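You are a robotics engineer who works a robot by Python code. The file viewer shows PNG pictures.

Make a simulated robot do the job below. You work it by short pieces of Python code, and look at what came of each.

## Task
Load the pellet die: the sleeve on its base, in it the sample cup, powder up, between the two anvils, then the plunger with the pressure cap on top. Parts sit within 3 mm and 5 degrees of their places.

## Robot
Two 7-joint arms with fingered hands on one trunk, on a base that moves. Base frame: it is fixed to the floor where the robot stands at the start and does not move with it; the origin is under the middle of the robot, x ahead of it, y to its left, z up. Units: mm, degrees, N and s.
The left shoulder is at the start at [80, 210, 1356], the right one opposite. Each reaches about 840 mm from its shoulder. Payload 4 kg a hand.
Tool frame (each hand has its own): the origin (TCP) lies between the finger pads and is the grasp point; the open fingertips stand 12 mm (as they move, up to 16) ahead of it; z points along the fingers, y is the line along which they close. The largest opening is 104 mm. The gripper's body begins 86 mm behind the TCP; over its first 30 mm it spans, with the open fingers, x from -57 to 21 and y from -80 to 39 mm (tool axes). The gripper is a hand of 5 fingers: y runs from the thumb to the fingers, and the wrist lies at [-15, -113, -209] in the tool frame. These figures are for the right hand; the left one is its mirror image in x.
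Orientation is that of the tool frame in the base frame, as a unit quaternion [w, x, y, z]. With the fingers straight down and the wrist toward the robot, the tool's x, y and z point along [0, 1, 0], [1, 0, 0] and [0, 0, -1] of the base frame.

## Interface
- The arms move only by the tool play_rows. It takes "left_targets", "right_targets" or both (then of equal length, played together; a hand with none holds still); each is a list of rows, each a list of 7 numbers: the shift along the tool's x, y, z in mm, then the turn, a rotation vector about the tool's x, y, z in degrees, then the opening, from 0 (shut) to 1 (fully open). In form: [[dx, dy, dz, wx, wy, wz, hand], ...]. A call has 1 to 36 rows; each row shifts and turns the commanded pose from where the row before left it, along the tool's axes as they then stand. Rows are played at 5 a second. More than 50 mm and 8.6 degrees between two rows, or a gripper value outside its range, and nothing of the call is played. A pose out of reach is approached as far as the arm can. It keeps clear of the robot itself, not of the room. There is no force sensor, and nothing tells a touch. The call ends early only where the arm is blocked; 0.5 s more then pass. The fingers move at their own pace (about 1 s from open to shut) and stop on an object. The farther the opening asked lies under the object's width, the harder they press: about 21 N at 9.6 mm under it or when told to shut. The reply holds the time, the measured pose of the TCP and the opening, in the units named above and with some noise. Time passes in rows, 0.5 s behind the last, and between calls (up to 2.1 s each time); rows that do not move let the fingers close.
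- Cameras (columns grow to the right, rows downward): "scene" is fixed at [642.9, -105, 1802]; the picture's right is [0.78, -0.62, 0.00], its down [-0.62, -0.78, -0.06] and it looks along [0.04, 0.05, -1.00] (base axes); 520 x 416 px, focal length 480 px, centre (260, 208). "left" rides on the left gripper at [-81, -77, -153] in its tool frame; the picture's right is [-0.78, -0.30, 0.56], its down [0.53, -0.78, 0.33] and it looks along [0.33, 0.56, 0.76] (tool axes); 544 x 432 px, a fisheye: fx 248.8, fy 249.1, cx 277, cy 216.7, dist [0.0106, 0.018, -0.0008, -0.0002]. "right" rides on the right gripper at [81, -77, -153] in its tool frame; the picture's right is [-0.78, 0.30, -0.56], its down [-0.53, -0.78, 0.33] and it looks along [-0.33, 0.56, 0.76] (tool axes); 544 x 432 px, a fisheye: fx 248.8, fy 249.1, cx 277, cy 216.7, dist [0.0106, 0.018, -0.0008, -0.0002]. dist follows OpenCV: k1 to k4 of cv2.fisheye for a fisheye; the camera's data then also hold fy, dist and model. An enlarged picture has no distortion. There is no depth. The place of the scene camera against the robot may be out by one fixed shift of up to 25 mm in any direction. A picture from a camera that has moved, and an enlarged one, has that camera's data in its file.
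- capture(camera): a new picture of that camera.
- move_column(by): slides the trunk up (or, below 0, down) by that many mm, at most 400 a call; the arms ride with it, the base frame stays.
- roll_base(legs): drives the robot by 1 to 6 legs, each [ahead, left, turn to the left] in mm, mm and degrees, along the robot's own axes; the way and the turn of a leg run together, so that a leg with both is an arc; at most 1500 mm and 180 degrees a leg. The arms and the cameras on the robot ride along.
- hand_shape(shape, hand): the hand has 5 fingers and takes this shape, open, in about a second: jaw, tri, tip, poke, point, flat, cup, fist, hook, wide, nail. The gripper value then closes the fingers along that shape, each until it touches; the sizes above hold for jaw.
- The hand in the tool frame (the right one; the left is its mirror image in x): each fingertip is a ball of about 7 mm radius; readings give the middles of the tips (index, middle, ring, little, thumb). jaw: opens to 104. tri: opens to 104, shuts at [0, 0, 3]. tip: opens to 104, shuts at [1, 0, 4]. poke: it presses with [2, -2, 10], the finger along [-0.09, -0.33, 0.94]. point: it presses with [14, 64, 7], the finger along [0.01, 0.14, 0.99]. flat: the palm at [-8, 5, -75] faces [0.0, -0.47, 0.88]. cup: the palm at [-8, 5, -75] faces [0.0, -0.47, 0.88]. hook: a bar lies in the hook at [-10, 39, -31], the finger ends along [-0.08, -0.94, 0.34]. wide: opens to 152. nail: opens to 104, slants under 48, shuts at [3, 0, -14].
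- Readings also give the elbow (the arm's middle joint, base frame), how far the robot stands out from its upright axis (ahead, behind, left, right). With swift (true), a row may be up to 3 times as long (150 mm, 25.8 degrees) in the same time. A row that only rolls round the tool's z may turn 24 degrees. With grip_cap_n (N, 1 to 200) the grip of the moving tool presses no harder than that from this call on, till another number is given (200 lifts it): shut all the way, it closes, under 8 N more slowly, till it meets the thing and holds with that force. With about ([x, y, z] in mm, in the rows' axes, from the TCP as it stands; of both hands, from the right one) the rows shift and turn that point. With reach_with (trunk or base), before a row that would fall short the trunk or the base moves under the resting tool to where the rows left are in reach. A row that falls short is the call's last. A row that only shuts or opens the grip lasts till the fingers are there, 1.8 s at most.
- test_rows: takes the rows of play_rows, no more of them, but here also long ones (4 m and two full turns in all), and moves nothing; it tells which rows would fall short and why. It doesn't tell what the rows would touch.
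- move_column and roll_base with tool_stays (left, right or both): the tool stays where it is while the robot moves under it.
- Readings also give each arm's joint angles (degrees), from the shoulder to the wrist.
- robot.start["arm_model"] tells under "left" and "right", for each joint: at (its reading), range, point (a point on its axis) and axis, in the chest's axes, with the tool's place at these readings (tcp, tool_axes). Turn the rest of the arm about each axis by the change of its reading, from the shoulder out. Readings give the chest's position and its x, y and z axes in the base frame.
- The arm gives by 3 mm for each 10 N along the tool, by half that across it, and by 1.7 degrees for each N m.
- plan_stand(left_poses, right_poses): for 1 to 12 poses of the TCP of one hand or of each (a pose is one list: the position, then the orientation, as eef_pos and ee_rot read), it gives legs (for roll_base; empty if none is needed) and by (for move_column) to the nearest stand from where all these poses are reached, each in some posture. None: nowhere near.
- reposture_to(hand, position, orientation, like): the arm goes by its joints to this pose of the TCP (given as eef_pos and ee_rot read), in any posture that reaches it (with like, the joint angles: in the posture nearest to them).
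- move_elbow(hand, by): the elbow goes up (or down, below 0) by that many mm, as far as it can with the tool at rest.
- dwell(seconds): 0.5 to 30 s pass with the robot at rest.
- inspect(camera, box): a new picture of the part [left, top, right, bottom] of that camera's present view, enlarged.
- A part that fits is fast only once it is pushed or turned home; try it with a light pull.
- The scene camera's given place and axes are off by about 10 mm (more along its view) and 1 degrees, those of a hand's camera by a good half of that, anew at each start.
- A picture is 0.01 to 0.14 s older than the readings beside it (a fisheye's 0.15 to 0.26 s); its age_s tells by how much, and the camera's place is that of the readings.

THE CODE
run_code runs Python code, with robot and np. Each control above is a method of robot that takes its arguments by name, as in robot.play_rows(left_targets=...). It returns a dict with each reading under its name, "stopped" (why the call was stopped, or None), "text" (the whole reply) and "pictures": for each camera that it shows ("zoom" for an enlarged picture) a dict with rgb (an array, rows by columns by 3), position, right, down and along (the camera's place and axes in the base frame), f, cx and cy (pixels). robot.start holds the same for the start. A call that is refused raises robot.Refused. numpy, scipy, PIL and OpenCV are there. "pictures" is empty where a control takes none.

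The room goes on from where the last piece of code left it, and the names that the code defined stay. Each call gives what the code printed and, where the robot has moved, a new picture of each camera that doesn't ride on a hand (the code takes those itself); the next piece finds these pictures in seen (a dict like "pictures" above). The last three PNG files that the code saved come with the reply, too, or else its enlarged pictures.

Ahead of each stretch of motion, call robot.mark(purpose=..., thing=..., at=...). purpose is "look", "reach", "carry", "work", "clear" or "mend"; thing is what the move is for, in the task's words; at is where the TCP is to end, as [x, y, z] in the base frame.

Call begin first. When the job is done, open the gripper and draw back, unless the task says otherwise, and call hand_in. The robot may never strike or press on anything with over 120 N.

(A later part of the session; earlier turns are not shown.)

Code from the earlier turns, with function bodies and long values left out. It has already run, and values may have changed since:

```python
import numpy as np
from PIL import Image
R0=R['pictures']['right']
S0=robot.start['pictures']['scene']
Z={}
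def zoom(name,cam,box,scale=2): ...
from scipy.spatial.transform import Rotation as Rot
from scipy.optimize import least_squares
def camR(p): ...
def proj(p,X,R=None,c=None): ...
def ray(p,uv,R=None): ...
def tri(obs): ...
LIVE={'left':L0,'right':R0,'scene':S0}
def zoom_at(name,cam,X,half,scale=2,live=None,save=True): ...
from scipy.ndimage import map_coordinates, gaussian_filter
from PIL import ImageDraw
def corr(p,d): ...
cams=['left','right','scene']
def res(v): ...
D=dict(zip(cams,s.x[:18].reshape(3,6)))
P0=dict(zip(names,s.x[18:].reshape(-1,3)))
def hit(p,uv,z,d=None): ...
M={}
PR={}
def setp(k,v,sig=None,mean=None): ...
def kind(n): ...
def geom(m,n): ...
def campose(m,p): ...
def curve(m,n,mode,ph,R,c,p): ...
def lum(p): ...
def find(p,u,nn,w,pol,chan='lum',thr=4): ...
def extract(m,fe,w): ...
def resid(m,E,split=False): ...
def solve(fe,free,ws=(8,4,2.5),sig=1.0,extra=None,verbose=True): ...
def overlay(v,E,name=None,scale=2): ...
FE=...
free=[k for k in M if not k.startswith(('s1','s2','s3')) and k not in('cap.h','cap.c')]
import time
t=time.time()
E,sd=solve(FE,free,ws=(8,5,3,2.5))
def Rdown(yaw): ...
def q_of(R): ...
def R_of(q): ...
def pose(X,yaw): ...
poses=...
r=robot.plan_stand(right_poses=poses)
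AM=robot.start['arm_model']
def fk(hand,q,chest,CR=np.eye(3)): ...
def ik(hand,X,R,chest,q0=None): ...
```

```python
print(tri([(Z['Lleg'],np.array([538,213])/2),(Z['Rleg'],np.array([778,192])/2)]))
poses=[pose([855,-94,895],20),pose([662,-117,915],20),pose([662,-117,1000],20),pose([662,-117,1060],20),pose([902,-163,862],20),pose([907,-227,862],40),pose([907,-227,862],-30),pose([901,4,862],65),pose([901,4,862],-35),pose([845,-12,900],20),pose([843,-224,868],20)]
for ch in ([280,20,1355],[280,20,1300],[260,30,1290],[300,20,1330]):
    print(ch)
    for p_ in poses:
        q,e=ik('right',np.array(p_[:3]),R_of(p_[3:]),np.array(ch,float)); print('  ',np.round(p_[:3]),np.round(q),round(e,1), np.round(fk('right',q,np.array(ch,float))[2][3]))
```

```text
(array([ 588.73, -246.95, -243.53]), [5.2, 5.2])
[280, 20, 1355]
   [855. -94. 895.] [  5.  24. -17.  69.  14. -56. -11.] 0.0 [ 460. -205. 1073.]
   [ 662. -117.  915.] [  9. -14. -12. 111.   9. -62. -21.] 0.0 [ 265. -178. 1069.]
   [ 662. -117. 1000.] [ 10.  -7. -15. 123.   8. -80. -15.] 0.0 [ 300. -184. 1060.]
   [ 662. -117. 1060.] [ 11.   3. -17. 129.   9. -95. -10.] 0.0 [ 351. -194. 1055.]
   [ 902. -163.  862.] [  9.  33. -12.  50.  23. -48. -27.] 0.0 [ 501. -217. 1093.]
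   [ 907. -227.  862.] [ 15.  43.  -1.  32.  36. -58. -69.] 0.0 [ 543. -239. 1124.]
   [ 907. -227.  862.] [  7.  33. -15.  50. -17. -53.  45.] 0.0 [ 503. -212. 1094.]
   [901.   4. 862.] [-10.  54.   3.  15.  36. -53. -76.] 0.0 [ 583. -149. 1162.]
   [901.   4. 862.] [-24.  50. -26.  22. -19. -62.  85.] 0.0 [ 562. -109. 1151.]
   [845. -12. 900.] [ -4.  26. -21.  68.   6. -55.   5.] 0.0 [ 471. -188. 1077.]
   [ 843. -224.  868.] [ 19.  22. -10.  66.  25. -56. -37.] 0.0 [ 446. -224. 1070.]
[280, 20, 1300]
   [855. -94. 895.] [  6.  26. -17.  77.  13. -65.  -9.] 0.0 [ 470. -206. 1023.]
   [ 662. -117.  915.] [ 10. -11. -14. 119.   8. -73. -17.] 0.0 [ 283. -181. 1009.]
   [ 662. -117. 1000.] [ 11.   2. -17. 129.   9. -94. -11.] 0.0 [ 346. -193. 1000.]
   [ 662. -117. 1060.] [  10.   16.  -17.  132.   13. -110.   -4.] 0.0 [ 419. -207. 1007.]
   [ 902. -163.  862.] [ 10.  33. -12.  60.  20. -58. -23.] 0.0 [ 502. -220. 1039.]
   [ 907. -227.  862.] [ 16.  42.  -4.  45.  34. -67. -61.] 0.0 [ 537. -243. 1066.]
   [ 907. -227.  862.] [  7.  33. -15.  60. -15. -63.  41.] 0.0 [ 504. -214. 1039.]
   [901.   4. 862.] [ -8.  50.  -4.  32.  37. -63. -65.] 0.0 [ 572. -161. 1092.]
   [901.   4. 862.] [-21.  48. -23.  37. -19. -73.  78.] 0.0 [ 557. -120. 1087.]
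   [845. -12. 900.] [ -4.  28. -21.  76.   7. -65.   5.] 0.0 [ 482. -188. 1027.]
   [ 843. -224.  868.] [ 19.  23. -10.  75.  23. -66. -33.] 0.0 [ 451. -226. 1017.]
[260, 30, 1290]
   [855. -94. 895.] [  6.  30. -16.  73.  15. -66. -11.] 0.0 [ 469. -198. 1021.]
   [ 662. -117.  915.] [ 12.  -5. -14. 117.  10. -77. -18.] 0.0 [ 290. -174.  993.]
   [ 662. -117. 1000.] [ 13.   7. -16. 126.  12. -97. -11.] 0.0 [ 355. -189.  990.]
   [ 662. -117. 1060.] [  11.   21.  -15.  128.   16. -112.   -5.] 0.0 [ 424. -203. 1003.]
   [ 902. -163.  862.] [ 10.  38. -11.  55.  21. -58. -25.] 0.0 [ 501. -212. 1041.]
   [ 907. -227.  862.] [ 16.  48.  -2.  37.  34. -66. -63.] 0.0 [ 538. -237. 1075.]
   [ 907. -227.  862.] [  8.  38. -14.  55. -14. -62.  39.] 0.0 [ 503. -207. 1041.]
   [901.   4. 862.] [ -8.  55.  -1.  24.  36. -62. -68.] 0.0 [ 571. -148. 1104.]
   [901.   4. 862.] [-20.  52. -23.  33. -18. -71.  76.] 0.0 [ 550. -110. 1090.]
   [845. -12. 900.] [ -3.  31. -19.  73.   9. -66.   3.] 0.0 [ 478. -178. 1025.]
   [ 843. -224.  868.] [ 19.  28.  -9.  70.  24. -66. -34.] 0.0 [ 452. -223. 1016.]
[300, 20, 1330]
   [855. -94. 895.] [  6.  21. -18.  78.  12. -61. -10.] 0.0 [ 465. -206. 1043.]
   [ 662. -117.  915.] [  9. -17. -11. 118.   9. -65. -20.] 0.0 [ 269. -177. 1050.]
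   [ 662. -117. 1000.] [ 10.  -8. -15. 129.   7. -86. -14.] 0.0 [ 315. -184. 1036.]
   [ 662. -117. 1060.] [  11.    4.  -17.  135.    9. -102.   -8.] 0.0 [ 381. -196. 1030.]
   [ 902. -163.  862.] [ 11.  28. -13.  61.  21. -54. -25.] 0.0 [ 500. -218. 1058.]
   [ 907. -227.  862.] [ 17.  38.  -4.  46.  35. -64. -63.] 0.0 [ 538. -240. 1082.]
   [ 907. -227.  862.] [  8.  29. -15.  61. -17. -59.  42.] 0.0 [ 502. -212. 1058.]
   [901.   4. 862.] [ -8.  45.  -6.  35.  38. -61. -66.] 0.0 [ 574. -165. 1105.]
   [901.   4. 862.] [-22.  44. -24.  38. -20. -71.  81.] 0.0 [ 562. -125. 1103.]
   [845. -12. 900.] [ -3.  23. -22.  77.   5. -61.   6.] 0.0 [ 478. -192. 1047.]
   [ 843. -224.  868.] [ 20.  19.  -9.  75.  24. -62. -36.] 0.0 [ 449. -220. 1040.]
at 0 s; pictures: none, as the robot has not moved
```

```python
robot.mark(purpose='reach',thing='sleeve',at=[855,-94,890])
r=robot.roll_base(legs=[[300,40,0]]); print(r['text'])
r=robot.hand_shape(shape='tri',hand='right'); print(r['text'])
ST={}
def station(st,cams_=('right',)):
    out=None
    for cam in cams_:
        r=robot.capture(camera=cam); p=r['pictures'][cam]; p['cam']=cam; LIVE[cam]=p; Z[st+'_'+cam]=p; out=r
    return out
r2=station('a',('left','right')); print(r2.keys()); print(r2['text'])
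Image.fromarray(LIVE['right']['rgb']).resize((1088,864),Image.LANCZOS).save('R.png')
Image.fromarray(LIVE['left']['rgb']).resize((1088,864),Image.LANCZOS).save('L.png')
```

```text
time_s: 3.0
left_eef_pos: [802.1, 202.7, 1185.9]
left_ee_rot: [-0.001, 0.707, 0.707, 0.0]
left_opening: 103.7
left_shape: jaw
left_fingertips: [[-6.8, 58.0, 2.8], [10.9, 59.5, 4.1], [27.8, 60.2, -0.2], [43.1, 56.6, -19.0], [-0.6, -59.6, 2.8]]
left_joint angles: [-14.0, 42.9, 9.7, 110.7, -10.5, -115.5, -3.0]
left_elbow: [564.9, 200.5, 1123.3]
right_eef_pos: [747.7, -186.6, 1133.1]
right_ee_rot: [0.0, 0.708, 0.707, -0.001]
right_opening: 103.5
right_shape: jaw
right_fingertips: [[6.1, 57.7, 3.4], [-11.3, 58.8, 3.6], [-27.9, 59.0, -0.3], [-43.6, 56.8, -19.4], [-0.4, -59.4, 2.2]]
right_joint angles: [16.6, 26.6, -10.6, 122.7, 8.7, -111.5, 0.4]
right_elbow: [491.4, -206.9, 1077.8]
trunk travel left (down, up): [-731.0, 109.0]
robot x, y, heading: [302.7, 39.4, 0.1]
stands out: [577.0, 270.0, 288.0, 298.0]
chest position: [305.0, 38.3, 1355.3]
chest axes: [[1.0, 0.0, -0.0029], [0.0, 1.0, 0.0002], [0.0029, -0.0002, 1.0]]
time_s: 3.9
left_eef_pos: [799.7, 203.3, 1186.9]
left_ee_rot: [-0.001, 0.707, 0.707, 0.0]
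left_opening: 103.7
left_shape: jaw
left_fingertips: [[-6.8, 58.0, 2.8], [10.9, 59.5, 4.1], [27.8, 60.2, -0.2], [43.1, 56.6, -19.0], [-0.6, -59.6, 2.8]]
left_joint angles: [-14.1, 42.9, 9.7, 110.7, -10.5, -115.5, -3.0]
left_elbow: [565.9, 200.8, 1123.8]
right_eef_pos: [747.0, -187.3, 1134.0]
right_ee_rot: [0.0, 0.708, 0.707, -0.001]
right_opening: 102.1
right_shape: tri
right_fingertips: [[9.0, 58.5, 3.3], [-9.2, 59.4, 4.7], [-25.1, -6.9, -51.9], [-36.0, -9.4, -56.9], [-0.4, -59.4, 2.2]]
right_joint angles: [16.6, 26.5, -10.6, 122.7, 8.7, -111.5, 0.4]
right_elbow: [491.4, -206.9, 1077.8]
trunk travel left (down, up): [-731.0, 109.0]
robot x, y, heading: [302.6, 39.5, 0.1]
stands out: [576.0, 270.0, 288.0, 298.0]
chest position: [303.4, 38.8, 1355.5]
chest axes: [[1.0, 0.0, -0.0023], [0.0001, 1.0, 0.0003], [0.0023, -0.0003, 1.0]]
dict_keys(['stopped', 'text', 'taken', 'pictures'])
taken
at 4 s; pictures: scene, R.png, L.png
```

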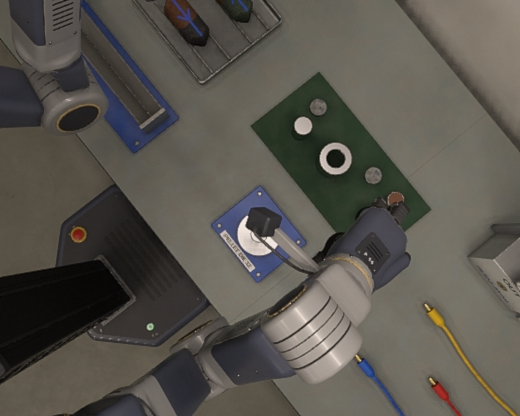

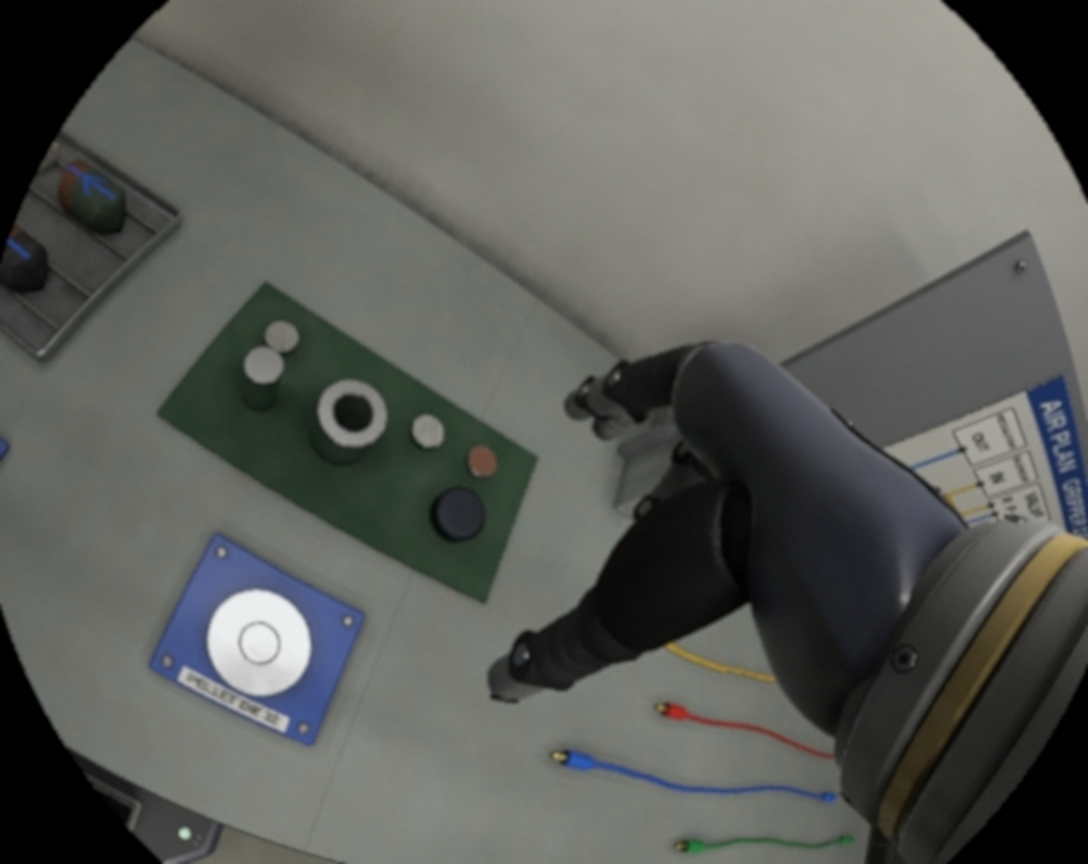

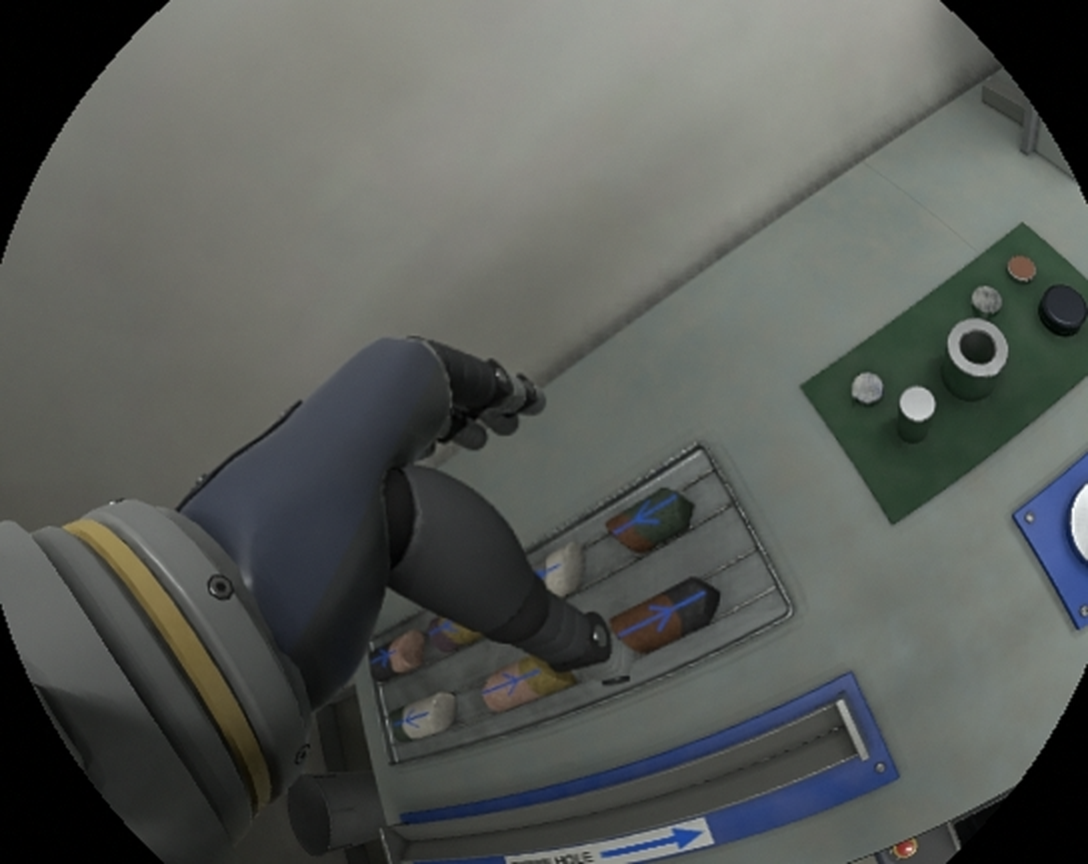

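```python
for i in range(3):
    p=robot.capture(camera='right')['pictures']['right']; print(p['position'],np.array(p['along'])*1000,np.array(p['right'])*1000)
print(Z['a_right']['position'],Z['a_right']['along']*1000)
CAM_T={'right':np.array([81,-77,-153.]),'left':np.array([-81,-77,-153.])}
# nominal camera in tool frame, from readings
Rt=R_of(r['right_ee_rot']); print(Rt.T@(p['position']-np.array(r['right_eef_pos'])), Rt.T@camR(p))
print(repr(r['right_ee_rot']),repr(r['right_eef_pos']))
```

```text
[ 669.9 -105.9 1287. ] [ 553.9 -333.4 -762.9] [ 296.2 -777.4  554.8]
[ 669.9 -105.9 1287. ] [ 553.9 -333.4 -762.9] [ 296.2 -777.4  554.8]
[ 669.9 -105.9 1287. ] [ 553.9 -333.4 -762.9] [ 296.2 -777.4  554.8]
[ 669.9 -105.9 1287. ] [ 553.9 -333.4 -762.9]
[  81.07  -77.43 -153.01] [[-0.78 -0.53 -0.33]
 [ 0.3  -0.78  0.56]
 [-0.55  0.33  0.76]]
[0.0, 0.708, 0.707, -0.001] [747.0, -187.3, 1134.0]
at 4 s; pictures: none, as the robot has not moved
```

```python
TC=Rt.T@camR(p)   # nominal camera axes in the tool frame (refined below)
TC=np.mean([R_of([0,.70745,.70675,-.0007]).T@camR(Z['a_right']),R_of([0,.70745,.70675,-.0007]).T@camR(R0)],0); u_,s_,vt_=np.linalg.svd(TC); TC=u_@vt_
print(TC.T*1000)
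def toolpose(p):
    Rt=camR(p)@TC.T; return Rt,p['position']-Rt@CAM_T['right']
class Rec(dict):
    def __init__(s,d): super().__init__(d); s.used=set()
    def __getitem__(s,k): s.used.add(k); return dict.__getitem__(s,k)
def block(m,e):
    v,n,mode,ph,pt=e[:5]; p=Z[v]; u,nn=curve(m,n,mode,ph,*campose(m,p),p); return ((pt-u)*nn).sum(1)
_camR=camR
def camR(p):
    if '_R' not in p: p['_R']=_camR(p)
    return p['_R']
def solve(fe,free,ws=(8,4,2.5),verbose=True,extra=None,iters=3):
    idx={k:i for i,k in enumerate(free)}
    for w in ws:
        E=extract(M,fe,w); deps=[]
        for e in E:
            rc=Rec(M); block(rc,e); deps.append([k for k in rc.used if k in idx])
        for it in range(iters):
            H=np.zeros((len(free),)*2); g=np.zeros(len(free))
            for e,dp in zip(E,deps):
                if not dp: continue
                r0=block(M,e); J=np.zeros((len(r0),len(dp)))
                for j,k in enumerate(dp):
                    o=M[k]; M[k]=o+1e-3; J[:,j]=(block(M,e)-r0)/1e-3; M[k]=o
                sc=Z[e[0]].get('sig',1.0); wt=1/(1+(r0/(0.6*sc*max(1,w/3)))**2)/sc**2
                ii=[idx[k] for k in dp]; H[np.ix_(ii,ii)]+=J.T@(wt[:,None]*J); g[ii]+=J.T@(wt*r0)
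            for k in free:
                i=idx[k]
                if k in PR: H[i,i]+=1/PR[k][1]**2; g[i]+=(M[k]-PR[k][0])/PR[k][1]**2
                else: H[i,i]+=1e-3
            if extra:
                r0=np.array(extra(M)); J=np.zeros((len(r0),len(free)))
                for j,k in enumerate(free):
                    o=M[k]; M[k]=o+1e-3; J[:,j]=(np.array(extra(M))-r0)/1e-3; M[k]=o
                H+=J.T@J; g+=J.T@r0
            d=-np.linalg.solve(H,g)
            for k in free: M[k]+=d[idx[k]]
    global COV; COV=(idx,np.linalg.inv(H)); sd=np.sqrt(np.diag(COV[1]))
    if verbose:
        for e in E:
            if verbose is True or e[0].startswith(verbose):
                r=block(M,e); print(f'{e[0]}:{e[1]}:{e[2]} n={len(r)} {r.mean():.2f}/{np.median(abs(r)):.2f}',end=' | ')
        print()
    return E,dict(zip(free,sd))
def show(keys,sd=None): print(', '.join(f'{k}={M[k]:.2f}'+(f'±{sd[k]:.2f}' if sd and k in sd else '') for k in keys))
def newst(st):
    for i in range(6): setp(f'{st}.{i}',0,0.4 if i<3 else 0.08)
def shot(st,cam='right'):
    p=robot.capture(camera=cam)['pictures'][cam]; p['cam']=cam; p['st']=st
    p['tcp']=toolpose(p)[1] if cam=='right' else p['position']; LIVE[cam]=p; Z[st]=p
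    if f'{st}.0' not in M: newst(st)
    return p
def zm(st,tag,X,half,cam='right',save=True,sig=1.0):
    p=LIVE[cam]; uv=proj(p,np.array(X,float),*campose(M,p))[0]; H,W=p['rgb'].shape[:2]
    hx,hy=(half if hasattr(half,'__len__') else (half,half))
    box=[int(max(0,uv[0]-hx)),int(max(0,uv[1]-hy)),int(min(W,uv[0]+hx)),int(min(H,uv[1]+hy))]
    q=robot.inspect(camera=cam,box=box)['pictures']['zoom']; q['cam']=cam; q['sig']=sig
    if cam!='scene': q['st']=st; q['tcp']=p['tcp']
    name=st+'_'+tag; Z[name]=q
    if save: im=Image.fromarray(q['rgb']); im.resize((im.width*2,im.height*2),Image.LANCZOS).save(name+'.png')
    return name
def top(n): x,y,z,_,_=geom(M,n); return np.array([x,y,z])
LIVE['scene']=Z['S0']
newst('o')
for k in ('Ra','R1','R2','R3'): Z[k]['st']='o'; Z[k]['tcp']=toolpose(R0)[1]
shot('a')
zm('a','1',[875,-200,865],36); zm('a','2',[865,-45,890],48); zm('a','3',top('boss'),36); zm('a','m',[865,-115,850],105,save=False)
FE+=[('a_1','anv1','H',-1,{}),('a_1','powder','T',-1,{'chan':'chr'}),('a_1','cup','C',-1,{'arc':[(-50,50)],'w':.6}),('a_2','sleeve','H',-1,{}),('a_2','bore','T',1,{'arc':[(-70,70)]}),('a_2','plunger','H',-1,{}),('a_2','anv2','H',-1,{'arc':[(70,290)]}),('a_3','disc','T',-1,{}),('a_3','boss','T',-1,{}),
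 ('a_m','mat','AD',0,{'n':60}),('a_m','mat','BA',0,{'n':60}),('a_m','mat','DC',0,{'n':60})]
def allfree(): return [k for k in M if not k.startswith(('s1','s2','s3')) and k not in('cap.h','cap.c')]
t=time.time()
solve([f for f in FE if f[0].startswith('a_')],[f'a.{i}' for i in range(6)],ws=(14,8),verbose=False)
E,sd=solve(FE,allfree(),ws=(8,4,2.5),verbose='a_'); print(time.time()-t)
show(allfree(),sd)
overlay('a_1',E);overlay('a_2',E);overlay('a_3',E)
```

```text
[[-776.55  296.82 -555.76]
 [-534.94 -776.64  332.68]
 [-332.88  555.64  761.88]]
a_1:anv1:H n=59 -0.13/0.42 | a_1:powder:T n=72 0.06/0.11 | a_1:cup:C n=20 -0.00/0.04 | a_2:sleeve:H n=68 0.07/0.12 | a_2:bore:T n=28 0.09/0.07 | a_2:plunger:H n=67 0.09/0.21 | a_2:anv2:H n=44 0.18/0.25 | a_3:disc:T n=72 0.08/0.12 | a_3:boss:T n=67 -0.03/0.35 | a_m:mat:AD n=60 -0.06/0.05 | a_m:mat:BA n=60 0.08/0.09 | a_m:mat:DC n=60 0.01/0.03 | 
4.001385927200317
left0=-1.31±1.85, left1=-0.34±1.84, left2=-2.88±2.00, left3=0.06±0.09, left4=0.08±0.06, left5=0.24±0.09, right0=-0.78±1.81, right1=-2.57±1.82, right2=3.86±1.99, right3=0.19±0.10, right4=0.07±0.09, right5=0.97±0.10, scene0=4.09±2.45, scene1=-1.73±2.27, scene2=38.44±2.31, scene3=-0.59±0.11, scene4=1.24±0.13, scene5=-0.13±0.10, boss.x=661.59±1.84, boss.y=-116.37±1.61, sleeve.x=851.80±1.89, sleeve.y=-95.54±1.65, plunger.x=842.11±1.89, plunger.y=-13.79±1.65, anv1.x=898.28±1.96, anv1.y=-163.80±1.69, anv2.x=898.02±1.95, anv2.y=1.56±1.69, cup.x=902.73±1.98, cup.y=-226.21±1.71, cap.x=839.66±1.93, cap.y=-223.70±1.68, mat.z=857.90±2.38, boss.z=884.82±2.28, disc.z=877.10±2.29, sleeve.h=56.70±0.30, sleeve.r=28.24±0.07, sleeve.c=0.09±0.05, plunger.h=60.73±0.32, plunger.r=15.39±0.05, plunger.c=0.06±0.05, anv.h=12.81±0.40, anv.r=15.52±0.04, anv.c=0.52±0.40, cup.h=10.72±0.40, cup.r=15.90±0.16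, cup.c=0.96±0.37, cap.r=24.66±0.06, boss.r=14.73±0.06, boss.c=0.47±0.06, disc.r=39.87±0.09, disc.c=0.38±0.05, bore.r=16.25±0.07, bore.c=1.51±0.07, powder.r=14.56±0.04, powder.h=0.16±0.37, A.x=948.25±2.05, A.y=-284.49±1.77, B.x=782.76±5.00, B.y=-285.53±1.71, C.x=777.66±5.00, C.y=54.93±1.67, D.x=946.10±2.01, D.y=56.23±1.74, o.0=-0.05±0.39, o.1=-0.18±0.38, o.2=0.12±0.35, o.3=0.03±0.06, o.4=0.01±0.06, o.5=-0.06±0.06, a.0=0.12±0.39, a.1=0.20±0.38, a.2=-0.16±0.35, a.3=-0.01±0.06, a.4=-0.03±0.07, a.5=0.02±0.06
at 4 s; pictures: ov_a_1.png, ov_a_2.png, ov_a_3.png
```

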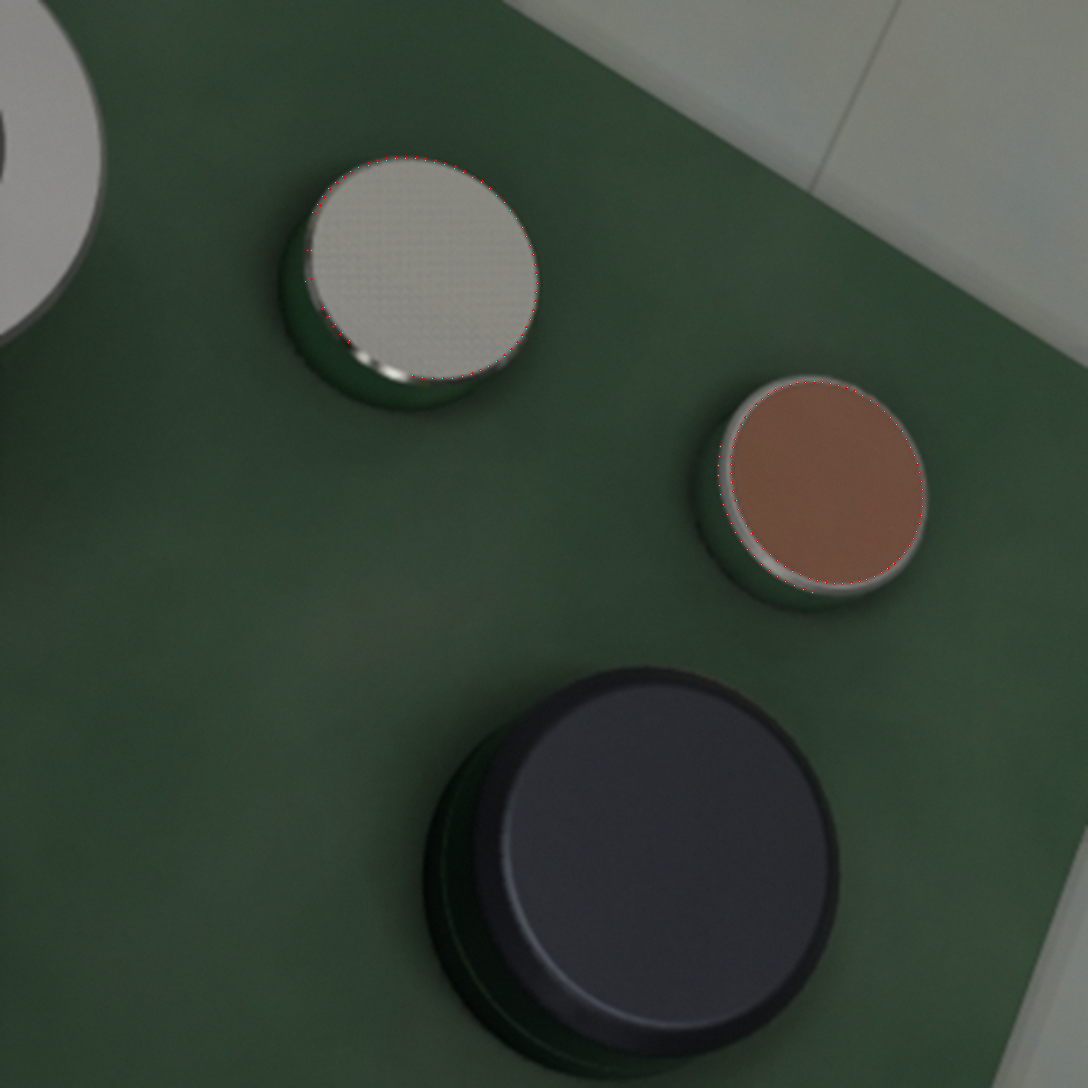

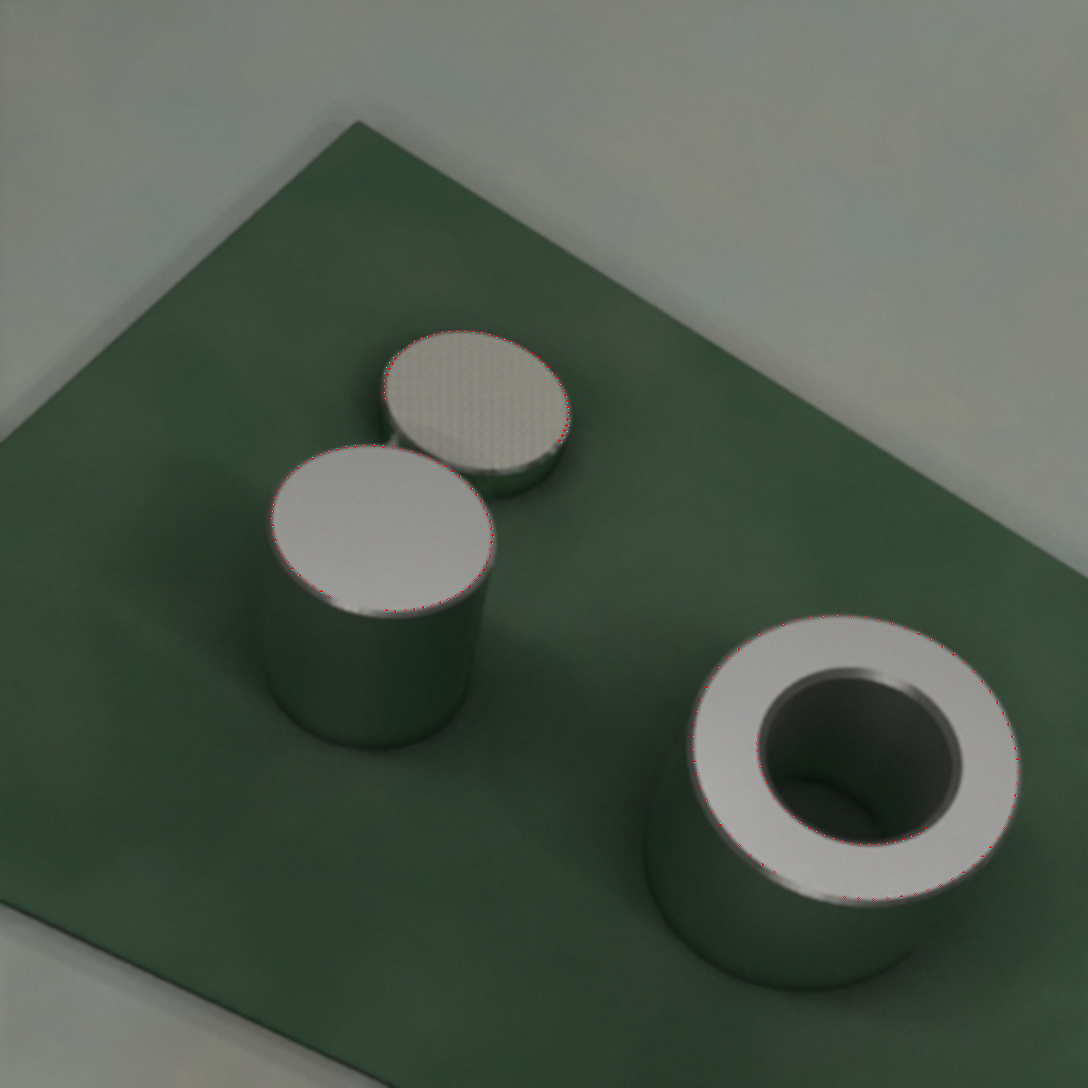

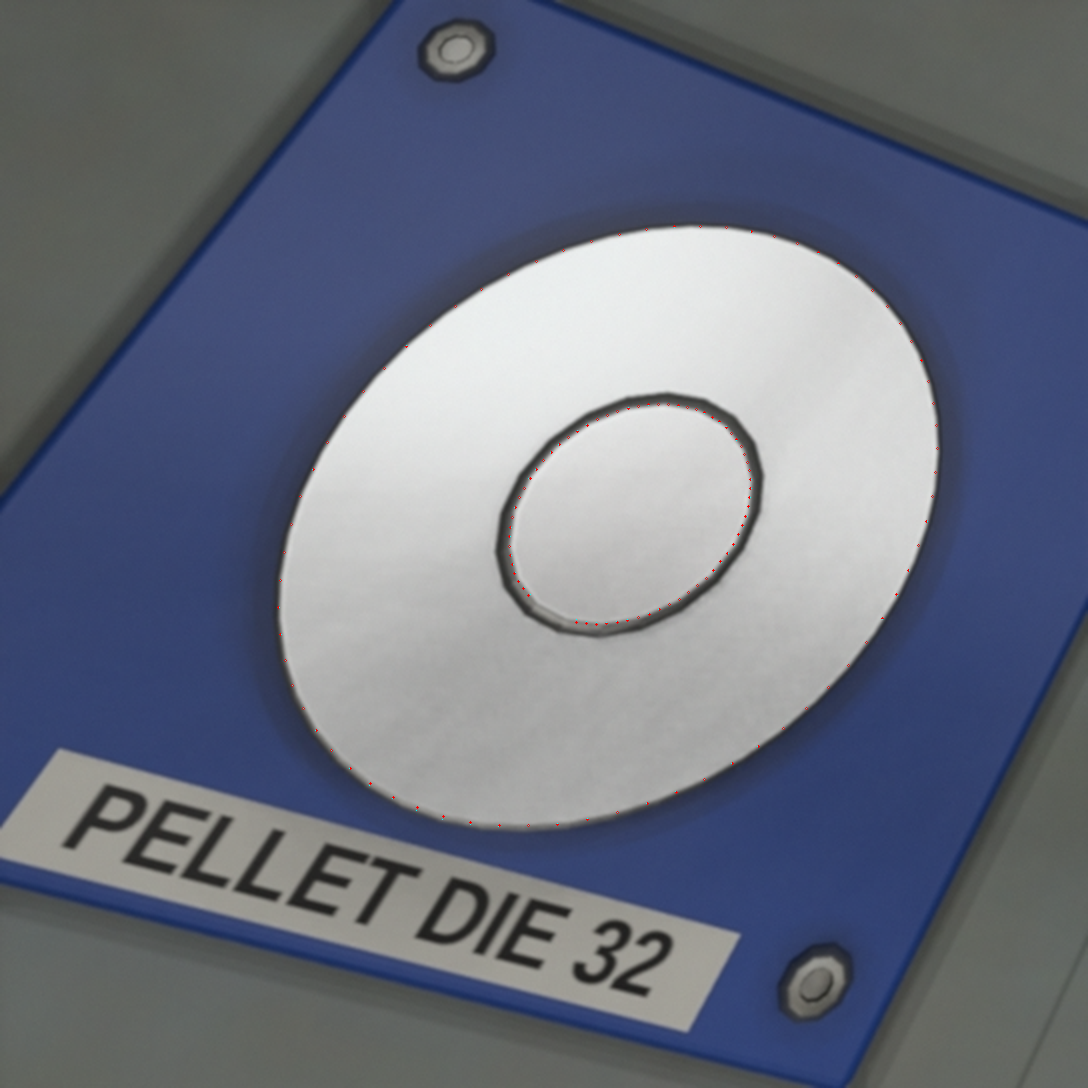

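```python
def toolw(p):
    """corrected tool pose of a view's station"""
    Rt,t=toolpose(p); st=p.get('st')
    if st and f'{st}.0' in M:
        e=np.array([M[f'{st}.{i}'] for i in range(6)]); Rt=Rot.from_rotvec(np.radians(e[3:])).as_matrix()@Rt; t=t+e[:3]
    return Rt,t
def draw_balls(name,tips,rad=7,scale=2):
    p=Z[name]; Rt,t=toolw(p); R,c=campose(M,p); im=Image.fromarray(p['rgb']); im=im.resize((im.width*scale,im.height*scale),Image.LANCZOS)
    im=im.point(lambda v:int(255*(v/255)**0.6)); d=ImageDraw.Draw(im)
    for tp in tips:
        X=Rt@np.array(tp)+t; v=X-c; v/=np.linalg.norm(v); a=np.cross(v,[0,0,1]); a/=np.linalg.norm(a); b=np.cross(v,a); ph=np.radians(np.arange(0,360,8))
        for u in proj(p,np.vstack([X,X+rad*(np.outer(np.cos(ph),a)+np.outer(np.sin(ph),b))]),R,c)*scale: d.ellipse([u[0]-1.5,u[1]-1.5,u[0]+1.5,u[1]+1.5],fill=(255,0,0))
    im.save(name+'.png')
tips_a=np.array(r['right_fingertips']); Rt,t=toolw(Z['a'])
n1=zm('a','fi',Rt@((tips_a[0]+tips_a[1])/2)+t,32); n2=zm('a','th',Rt@tips_a[4]+t,32)
draw_balls(n1,tips_a[:2]); draw_balls(n2,tips_a[4:])
```

```text
at 4 s; pictures: a_fi.png, a_th.png
```

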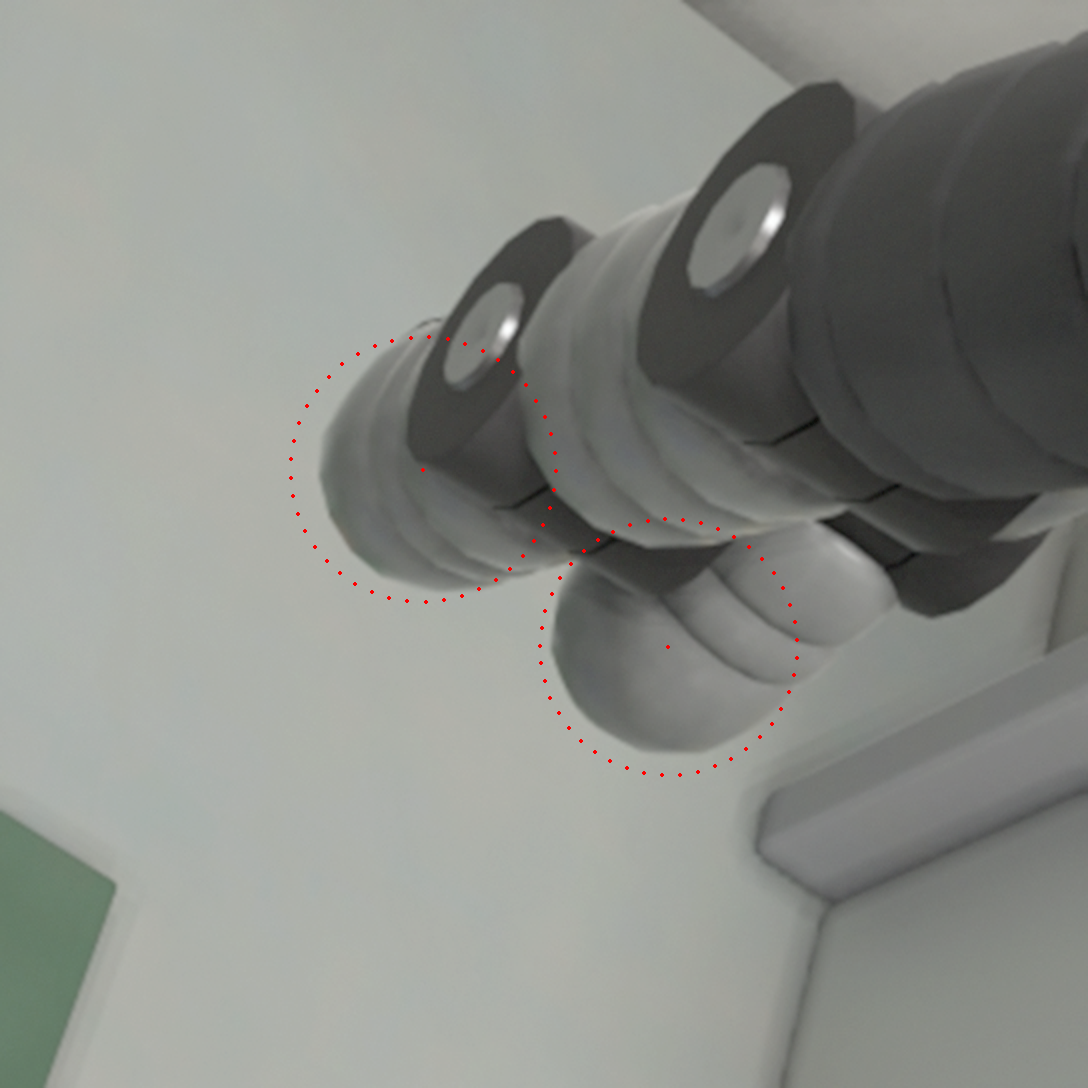

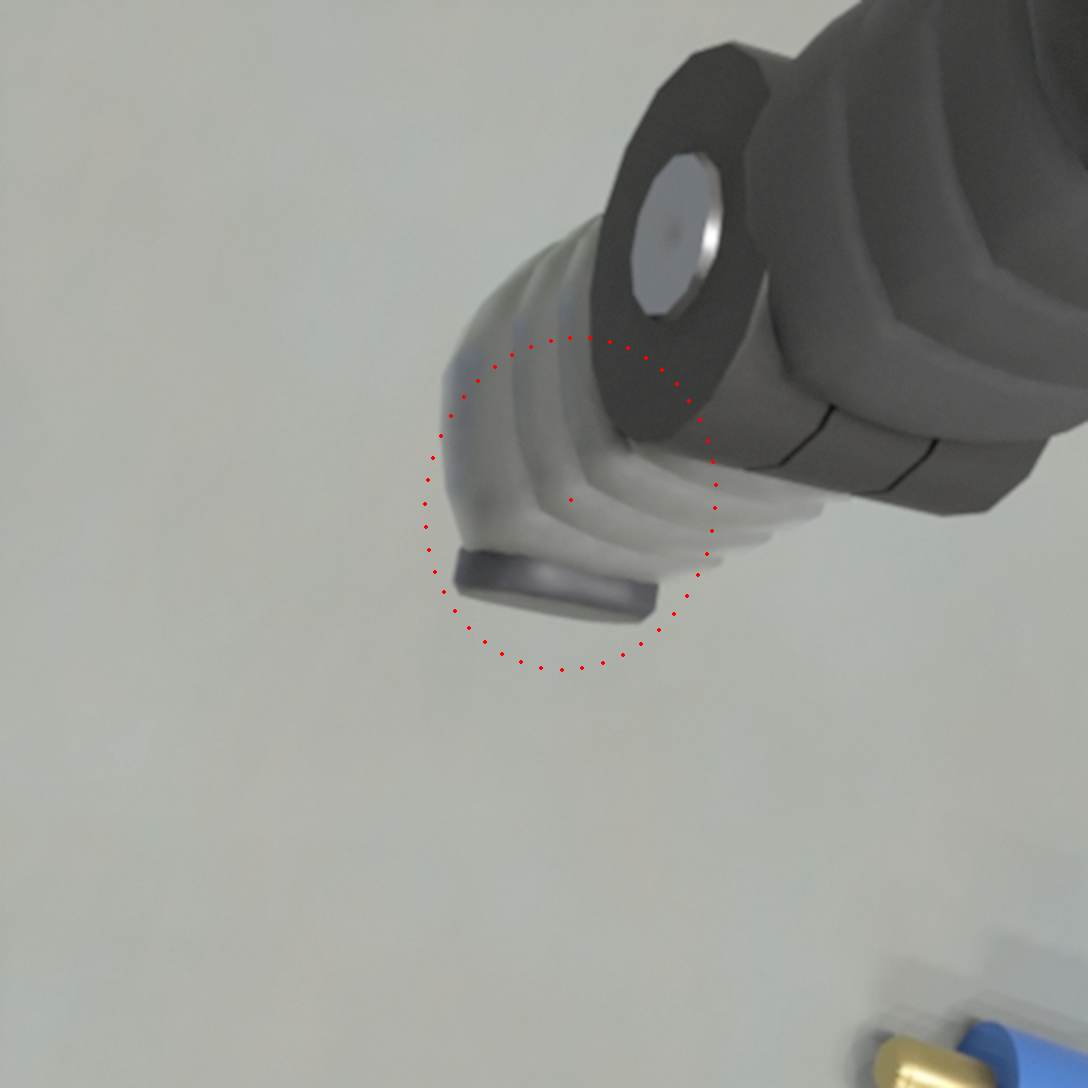

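```python
from scipy.interpolate import PchipInterpolator
CMD={'p':np.array([747.2,-187.3,1134.2]),'R':Rdown(0.08),'g':1.0}
LOG=[]
def rows_from(poses):
    rows=[]; p,R=CMD['p'].copy(),CMD['R'].copy()
    for P_,R_,g in poses:
        rows.append([*map(float,R.T@(P_-p)),*map(float,np.degrees(Rot.from_matrix(R.T@R_).as_rotvec())),float(g)]); p,R=P_,R_
    return rows
def plan(vias,R1=None,g1=None,vmax=38,n=None,gwin=(0,0.7),rwin=(0.05,0.9)):
    """flowing path through via points with eased ends; turn and opening blended on the way"""
    W=np.vstack([CMD['p']]+[np.array(v,float) for v in vias]); s=np.r_[0,np.cumsum(np.maximum(np.linalg.norm(np.diff(W,axis=0),axis=1),1e-6))]
    f=PchipInterpolator(s,W) if len(W)>2 else (lambda a: W[0]+np.multiply.outer(a/s[-1],W[1]-W[0]))
    ss=np.linspace(0,s[-1],400); PP=f(ss); al=np.r_[0,np.cumsum(np.linalg.norm(np.diff(PP,axis=0),axis=1))]
    R0_=CMD['R']; R1=R0_ if R1 is None else R1; rv=Rot.from_matrix(R0_.T@R1).as_rotvec(); g0=CMD['g']; g1=g0 if g1 is None else g1
    if n is None: n=int(max(2,np.ceil(al[-1]*1.5/vmax),np.ceil(np.degrees(np.linalg.norm(rv))*1.5/(rwin[1]-rwin[0])/7.5)))
    sm=lambda u:(lambda v:v*v*(3-2*v))(np.clip(u,0,1)); out=[]
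    for i in range(1,n+1):
        u=i/n; P_=f(np.array(np.interp(sm(u)*al[-1],al,ss))) if i<n else W[-1]
        out.append((np.array(P_),R0_@Rot.from_rotvec(rv*sm((u-rwin[0])/(rwin[1]-rwin[0]))).as_matrix(),g0+(g1-g0)*np.clip((u-gwin[0])/(gwin[1]-gwin[0]),0,1)))
    return out
def play(poses,**kw):
    rows=rows_from(poses); r=robot.play_rows(right_targets=rows,**kw)
    CMD['p'],CMD['R'],CMD['g']=poses[-1][0].copy(),poses[-1][1].copy(),poses[-1][2]
    Rm=R_of(r['right_ee_rot']); LOG.append((dict(CMD),r)); global LAST; LAST=r
    print(f"t={r['time_s']} rows={len(rows)} stopped={r['stopped']} pos={r['right_eef_pos']} err={np.array(r['right_eef_pos'])-CMD['p']} roterr={np.degrees(Rot.from_matrix(Rm@CMD['R'].T).as_rotvec())} open={r['right_opening']}")
    tp=r['right_fingertips']; print('  tips',tp[0],tp[1],tp[4],'q',r['right_joint angles'],'chest',r['chest position'])
    if r['stopped']: print(r['text'])
    return r
def test(poses): print(robot.test_rows(right_targets=rows_from(poses))['text'])
sx,sy,sz=top('sleeve')
pl=plan([[sx-12,sy-10,1010],[sx,sy,946]],Rdown(20),0.8); test(pl)
robot.mark(purpose='reach',thing='sleeve',at=[float(sx),float(sy),905.])
play(pl)
```

```text
every row is in reach
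right fingertips at the last pose, as now bent (base frame): [[902.0, -67.0, 943.0], [909.0, -83.0, 942.0], [853.0, -121.0, 998.0], [854.0, -132.0, 1003.0], [795.0, -115.0, 944.0]]
t=6.6 rows=10 stopped=None pos=[851.4, -95.1, 945.9] err=[-0.4   0.44 -0.1 ] roterr=[-0.08  0.48 -0.05] open=85.1
  tips [8.9, 48.3, 4.5] [-8.6, 48.3, 4.7] [0.8, -50.8, 3.3] q [9.0, 20.2, -16.7, 84.3, 13.6, -67.7, -12.5] chest [303.8, 39.1, 1355.5]
at 7 s; pictures: scene
```

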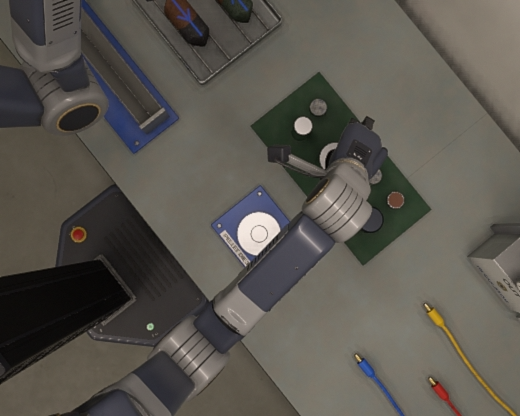

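```python
p=shot('b'); print(toolpose(p)[1], np.degrees(Rot.from_matrix(toolpose(p)[0]@CMD['R'].T).as_rotvec()))
Image.fromarray(p['rgb']).resize((1088,864),Image.LANCZOS).save('R.png')
zm('b','1',top('sleeve'),46); zm('b','2',(top('plunger')+top('anv2'))/2,52)
zm('b','m',[880,-60,858],120,save=False)
```

```text
[849.8  -92.86 945.7 ] [-0.06  0.37 -0.07]
at 7 s; pictures: R.png, b_1.png, b_2.png
```

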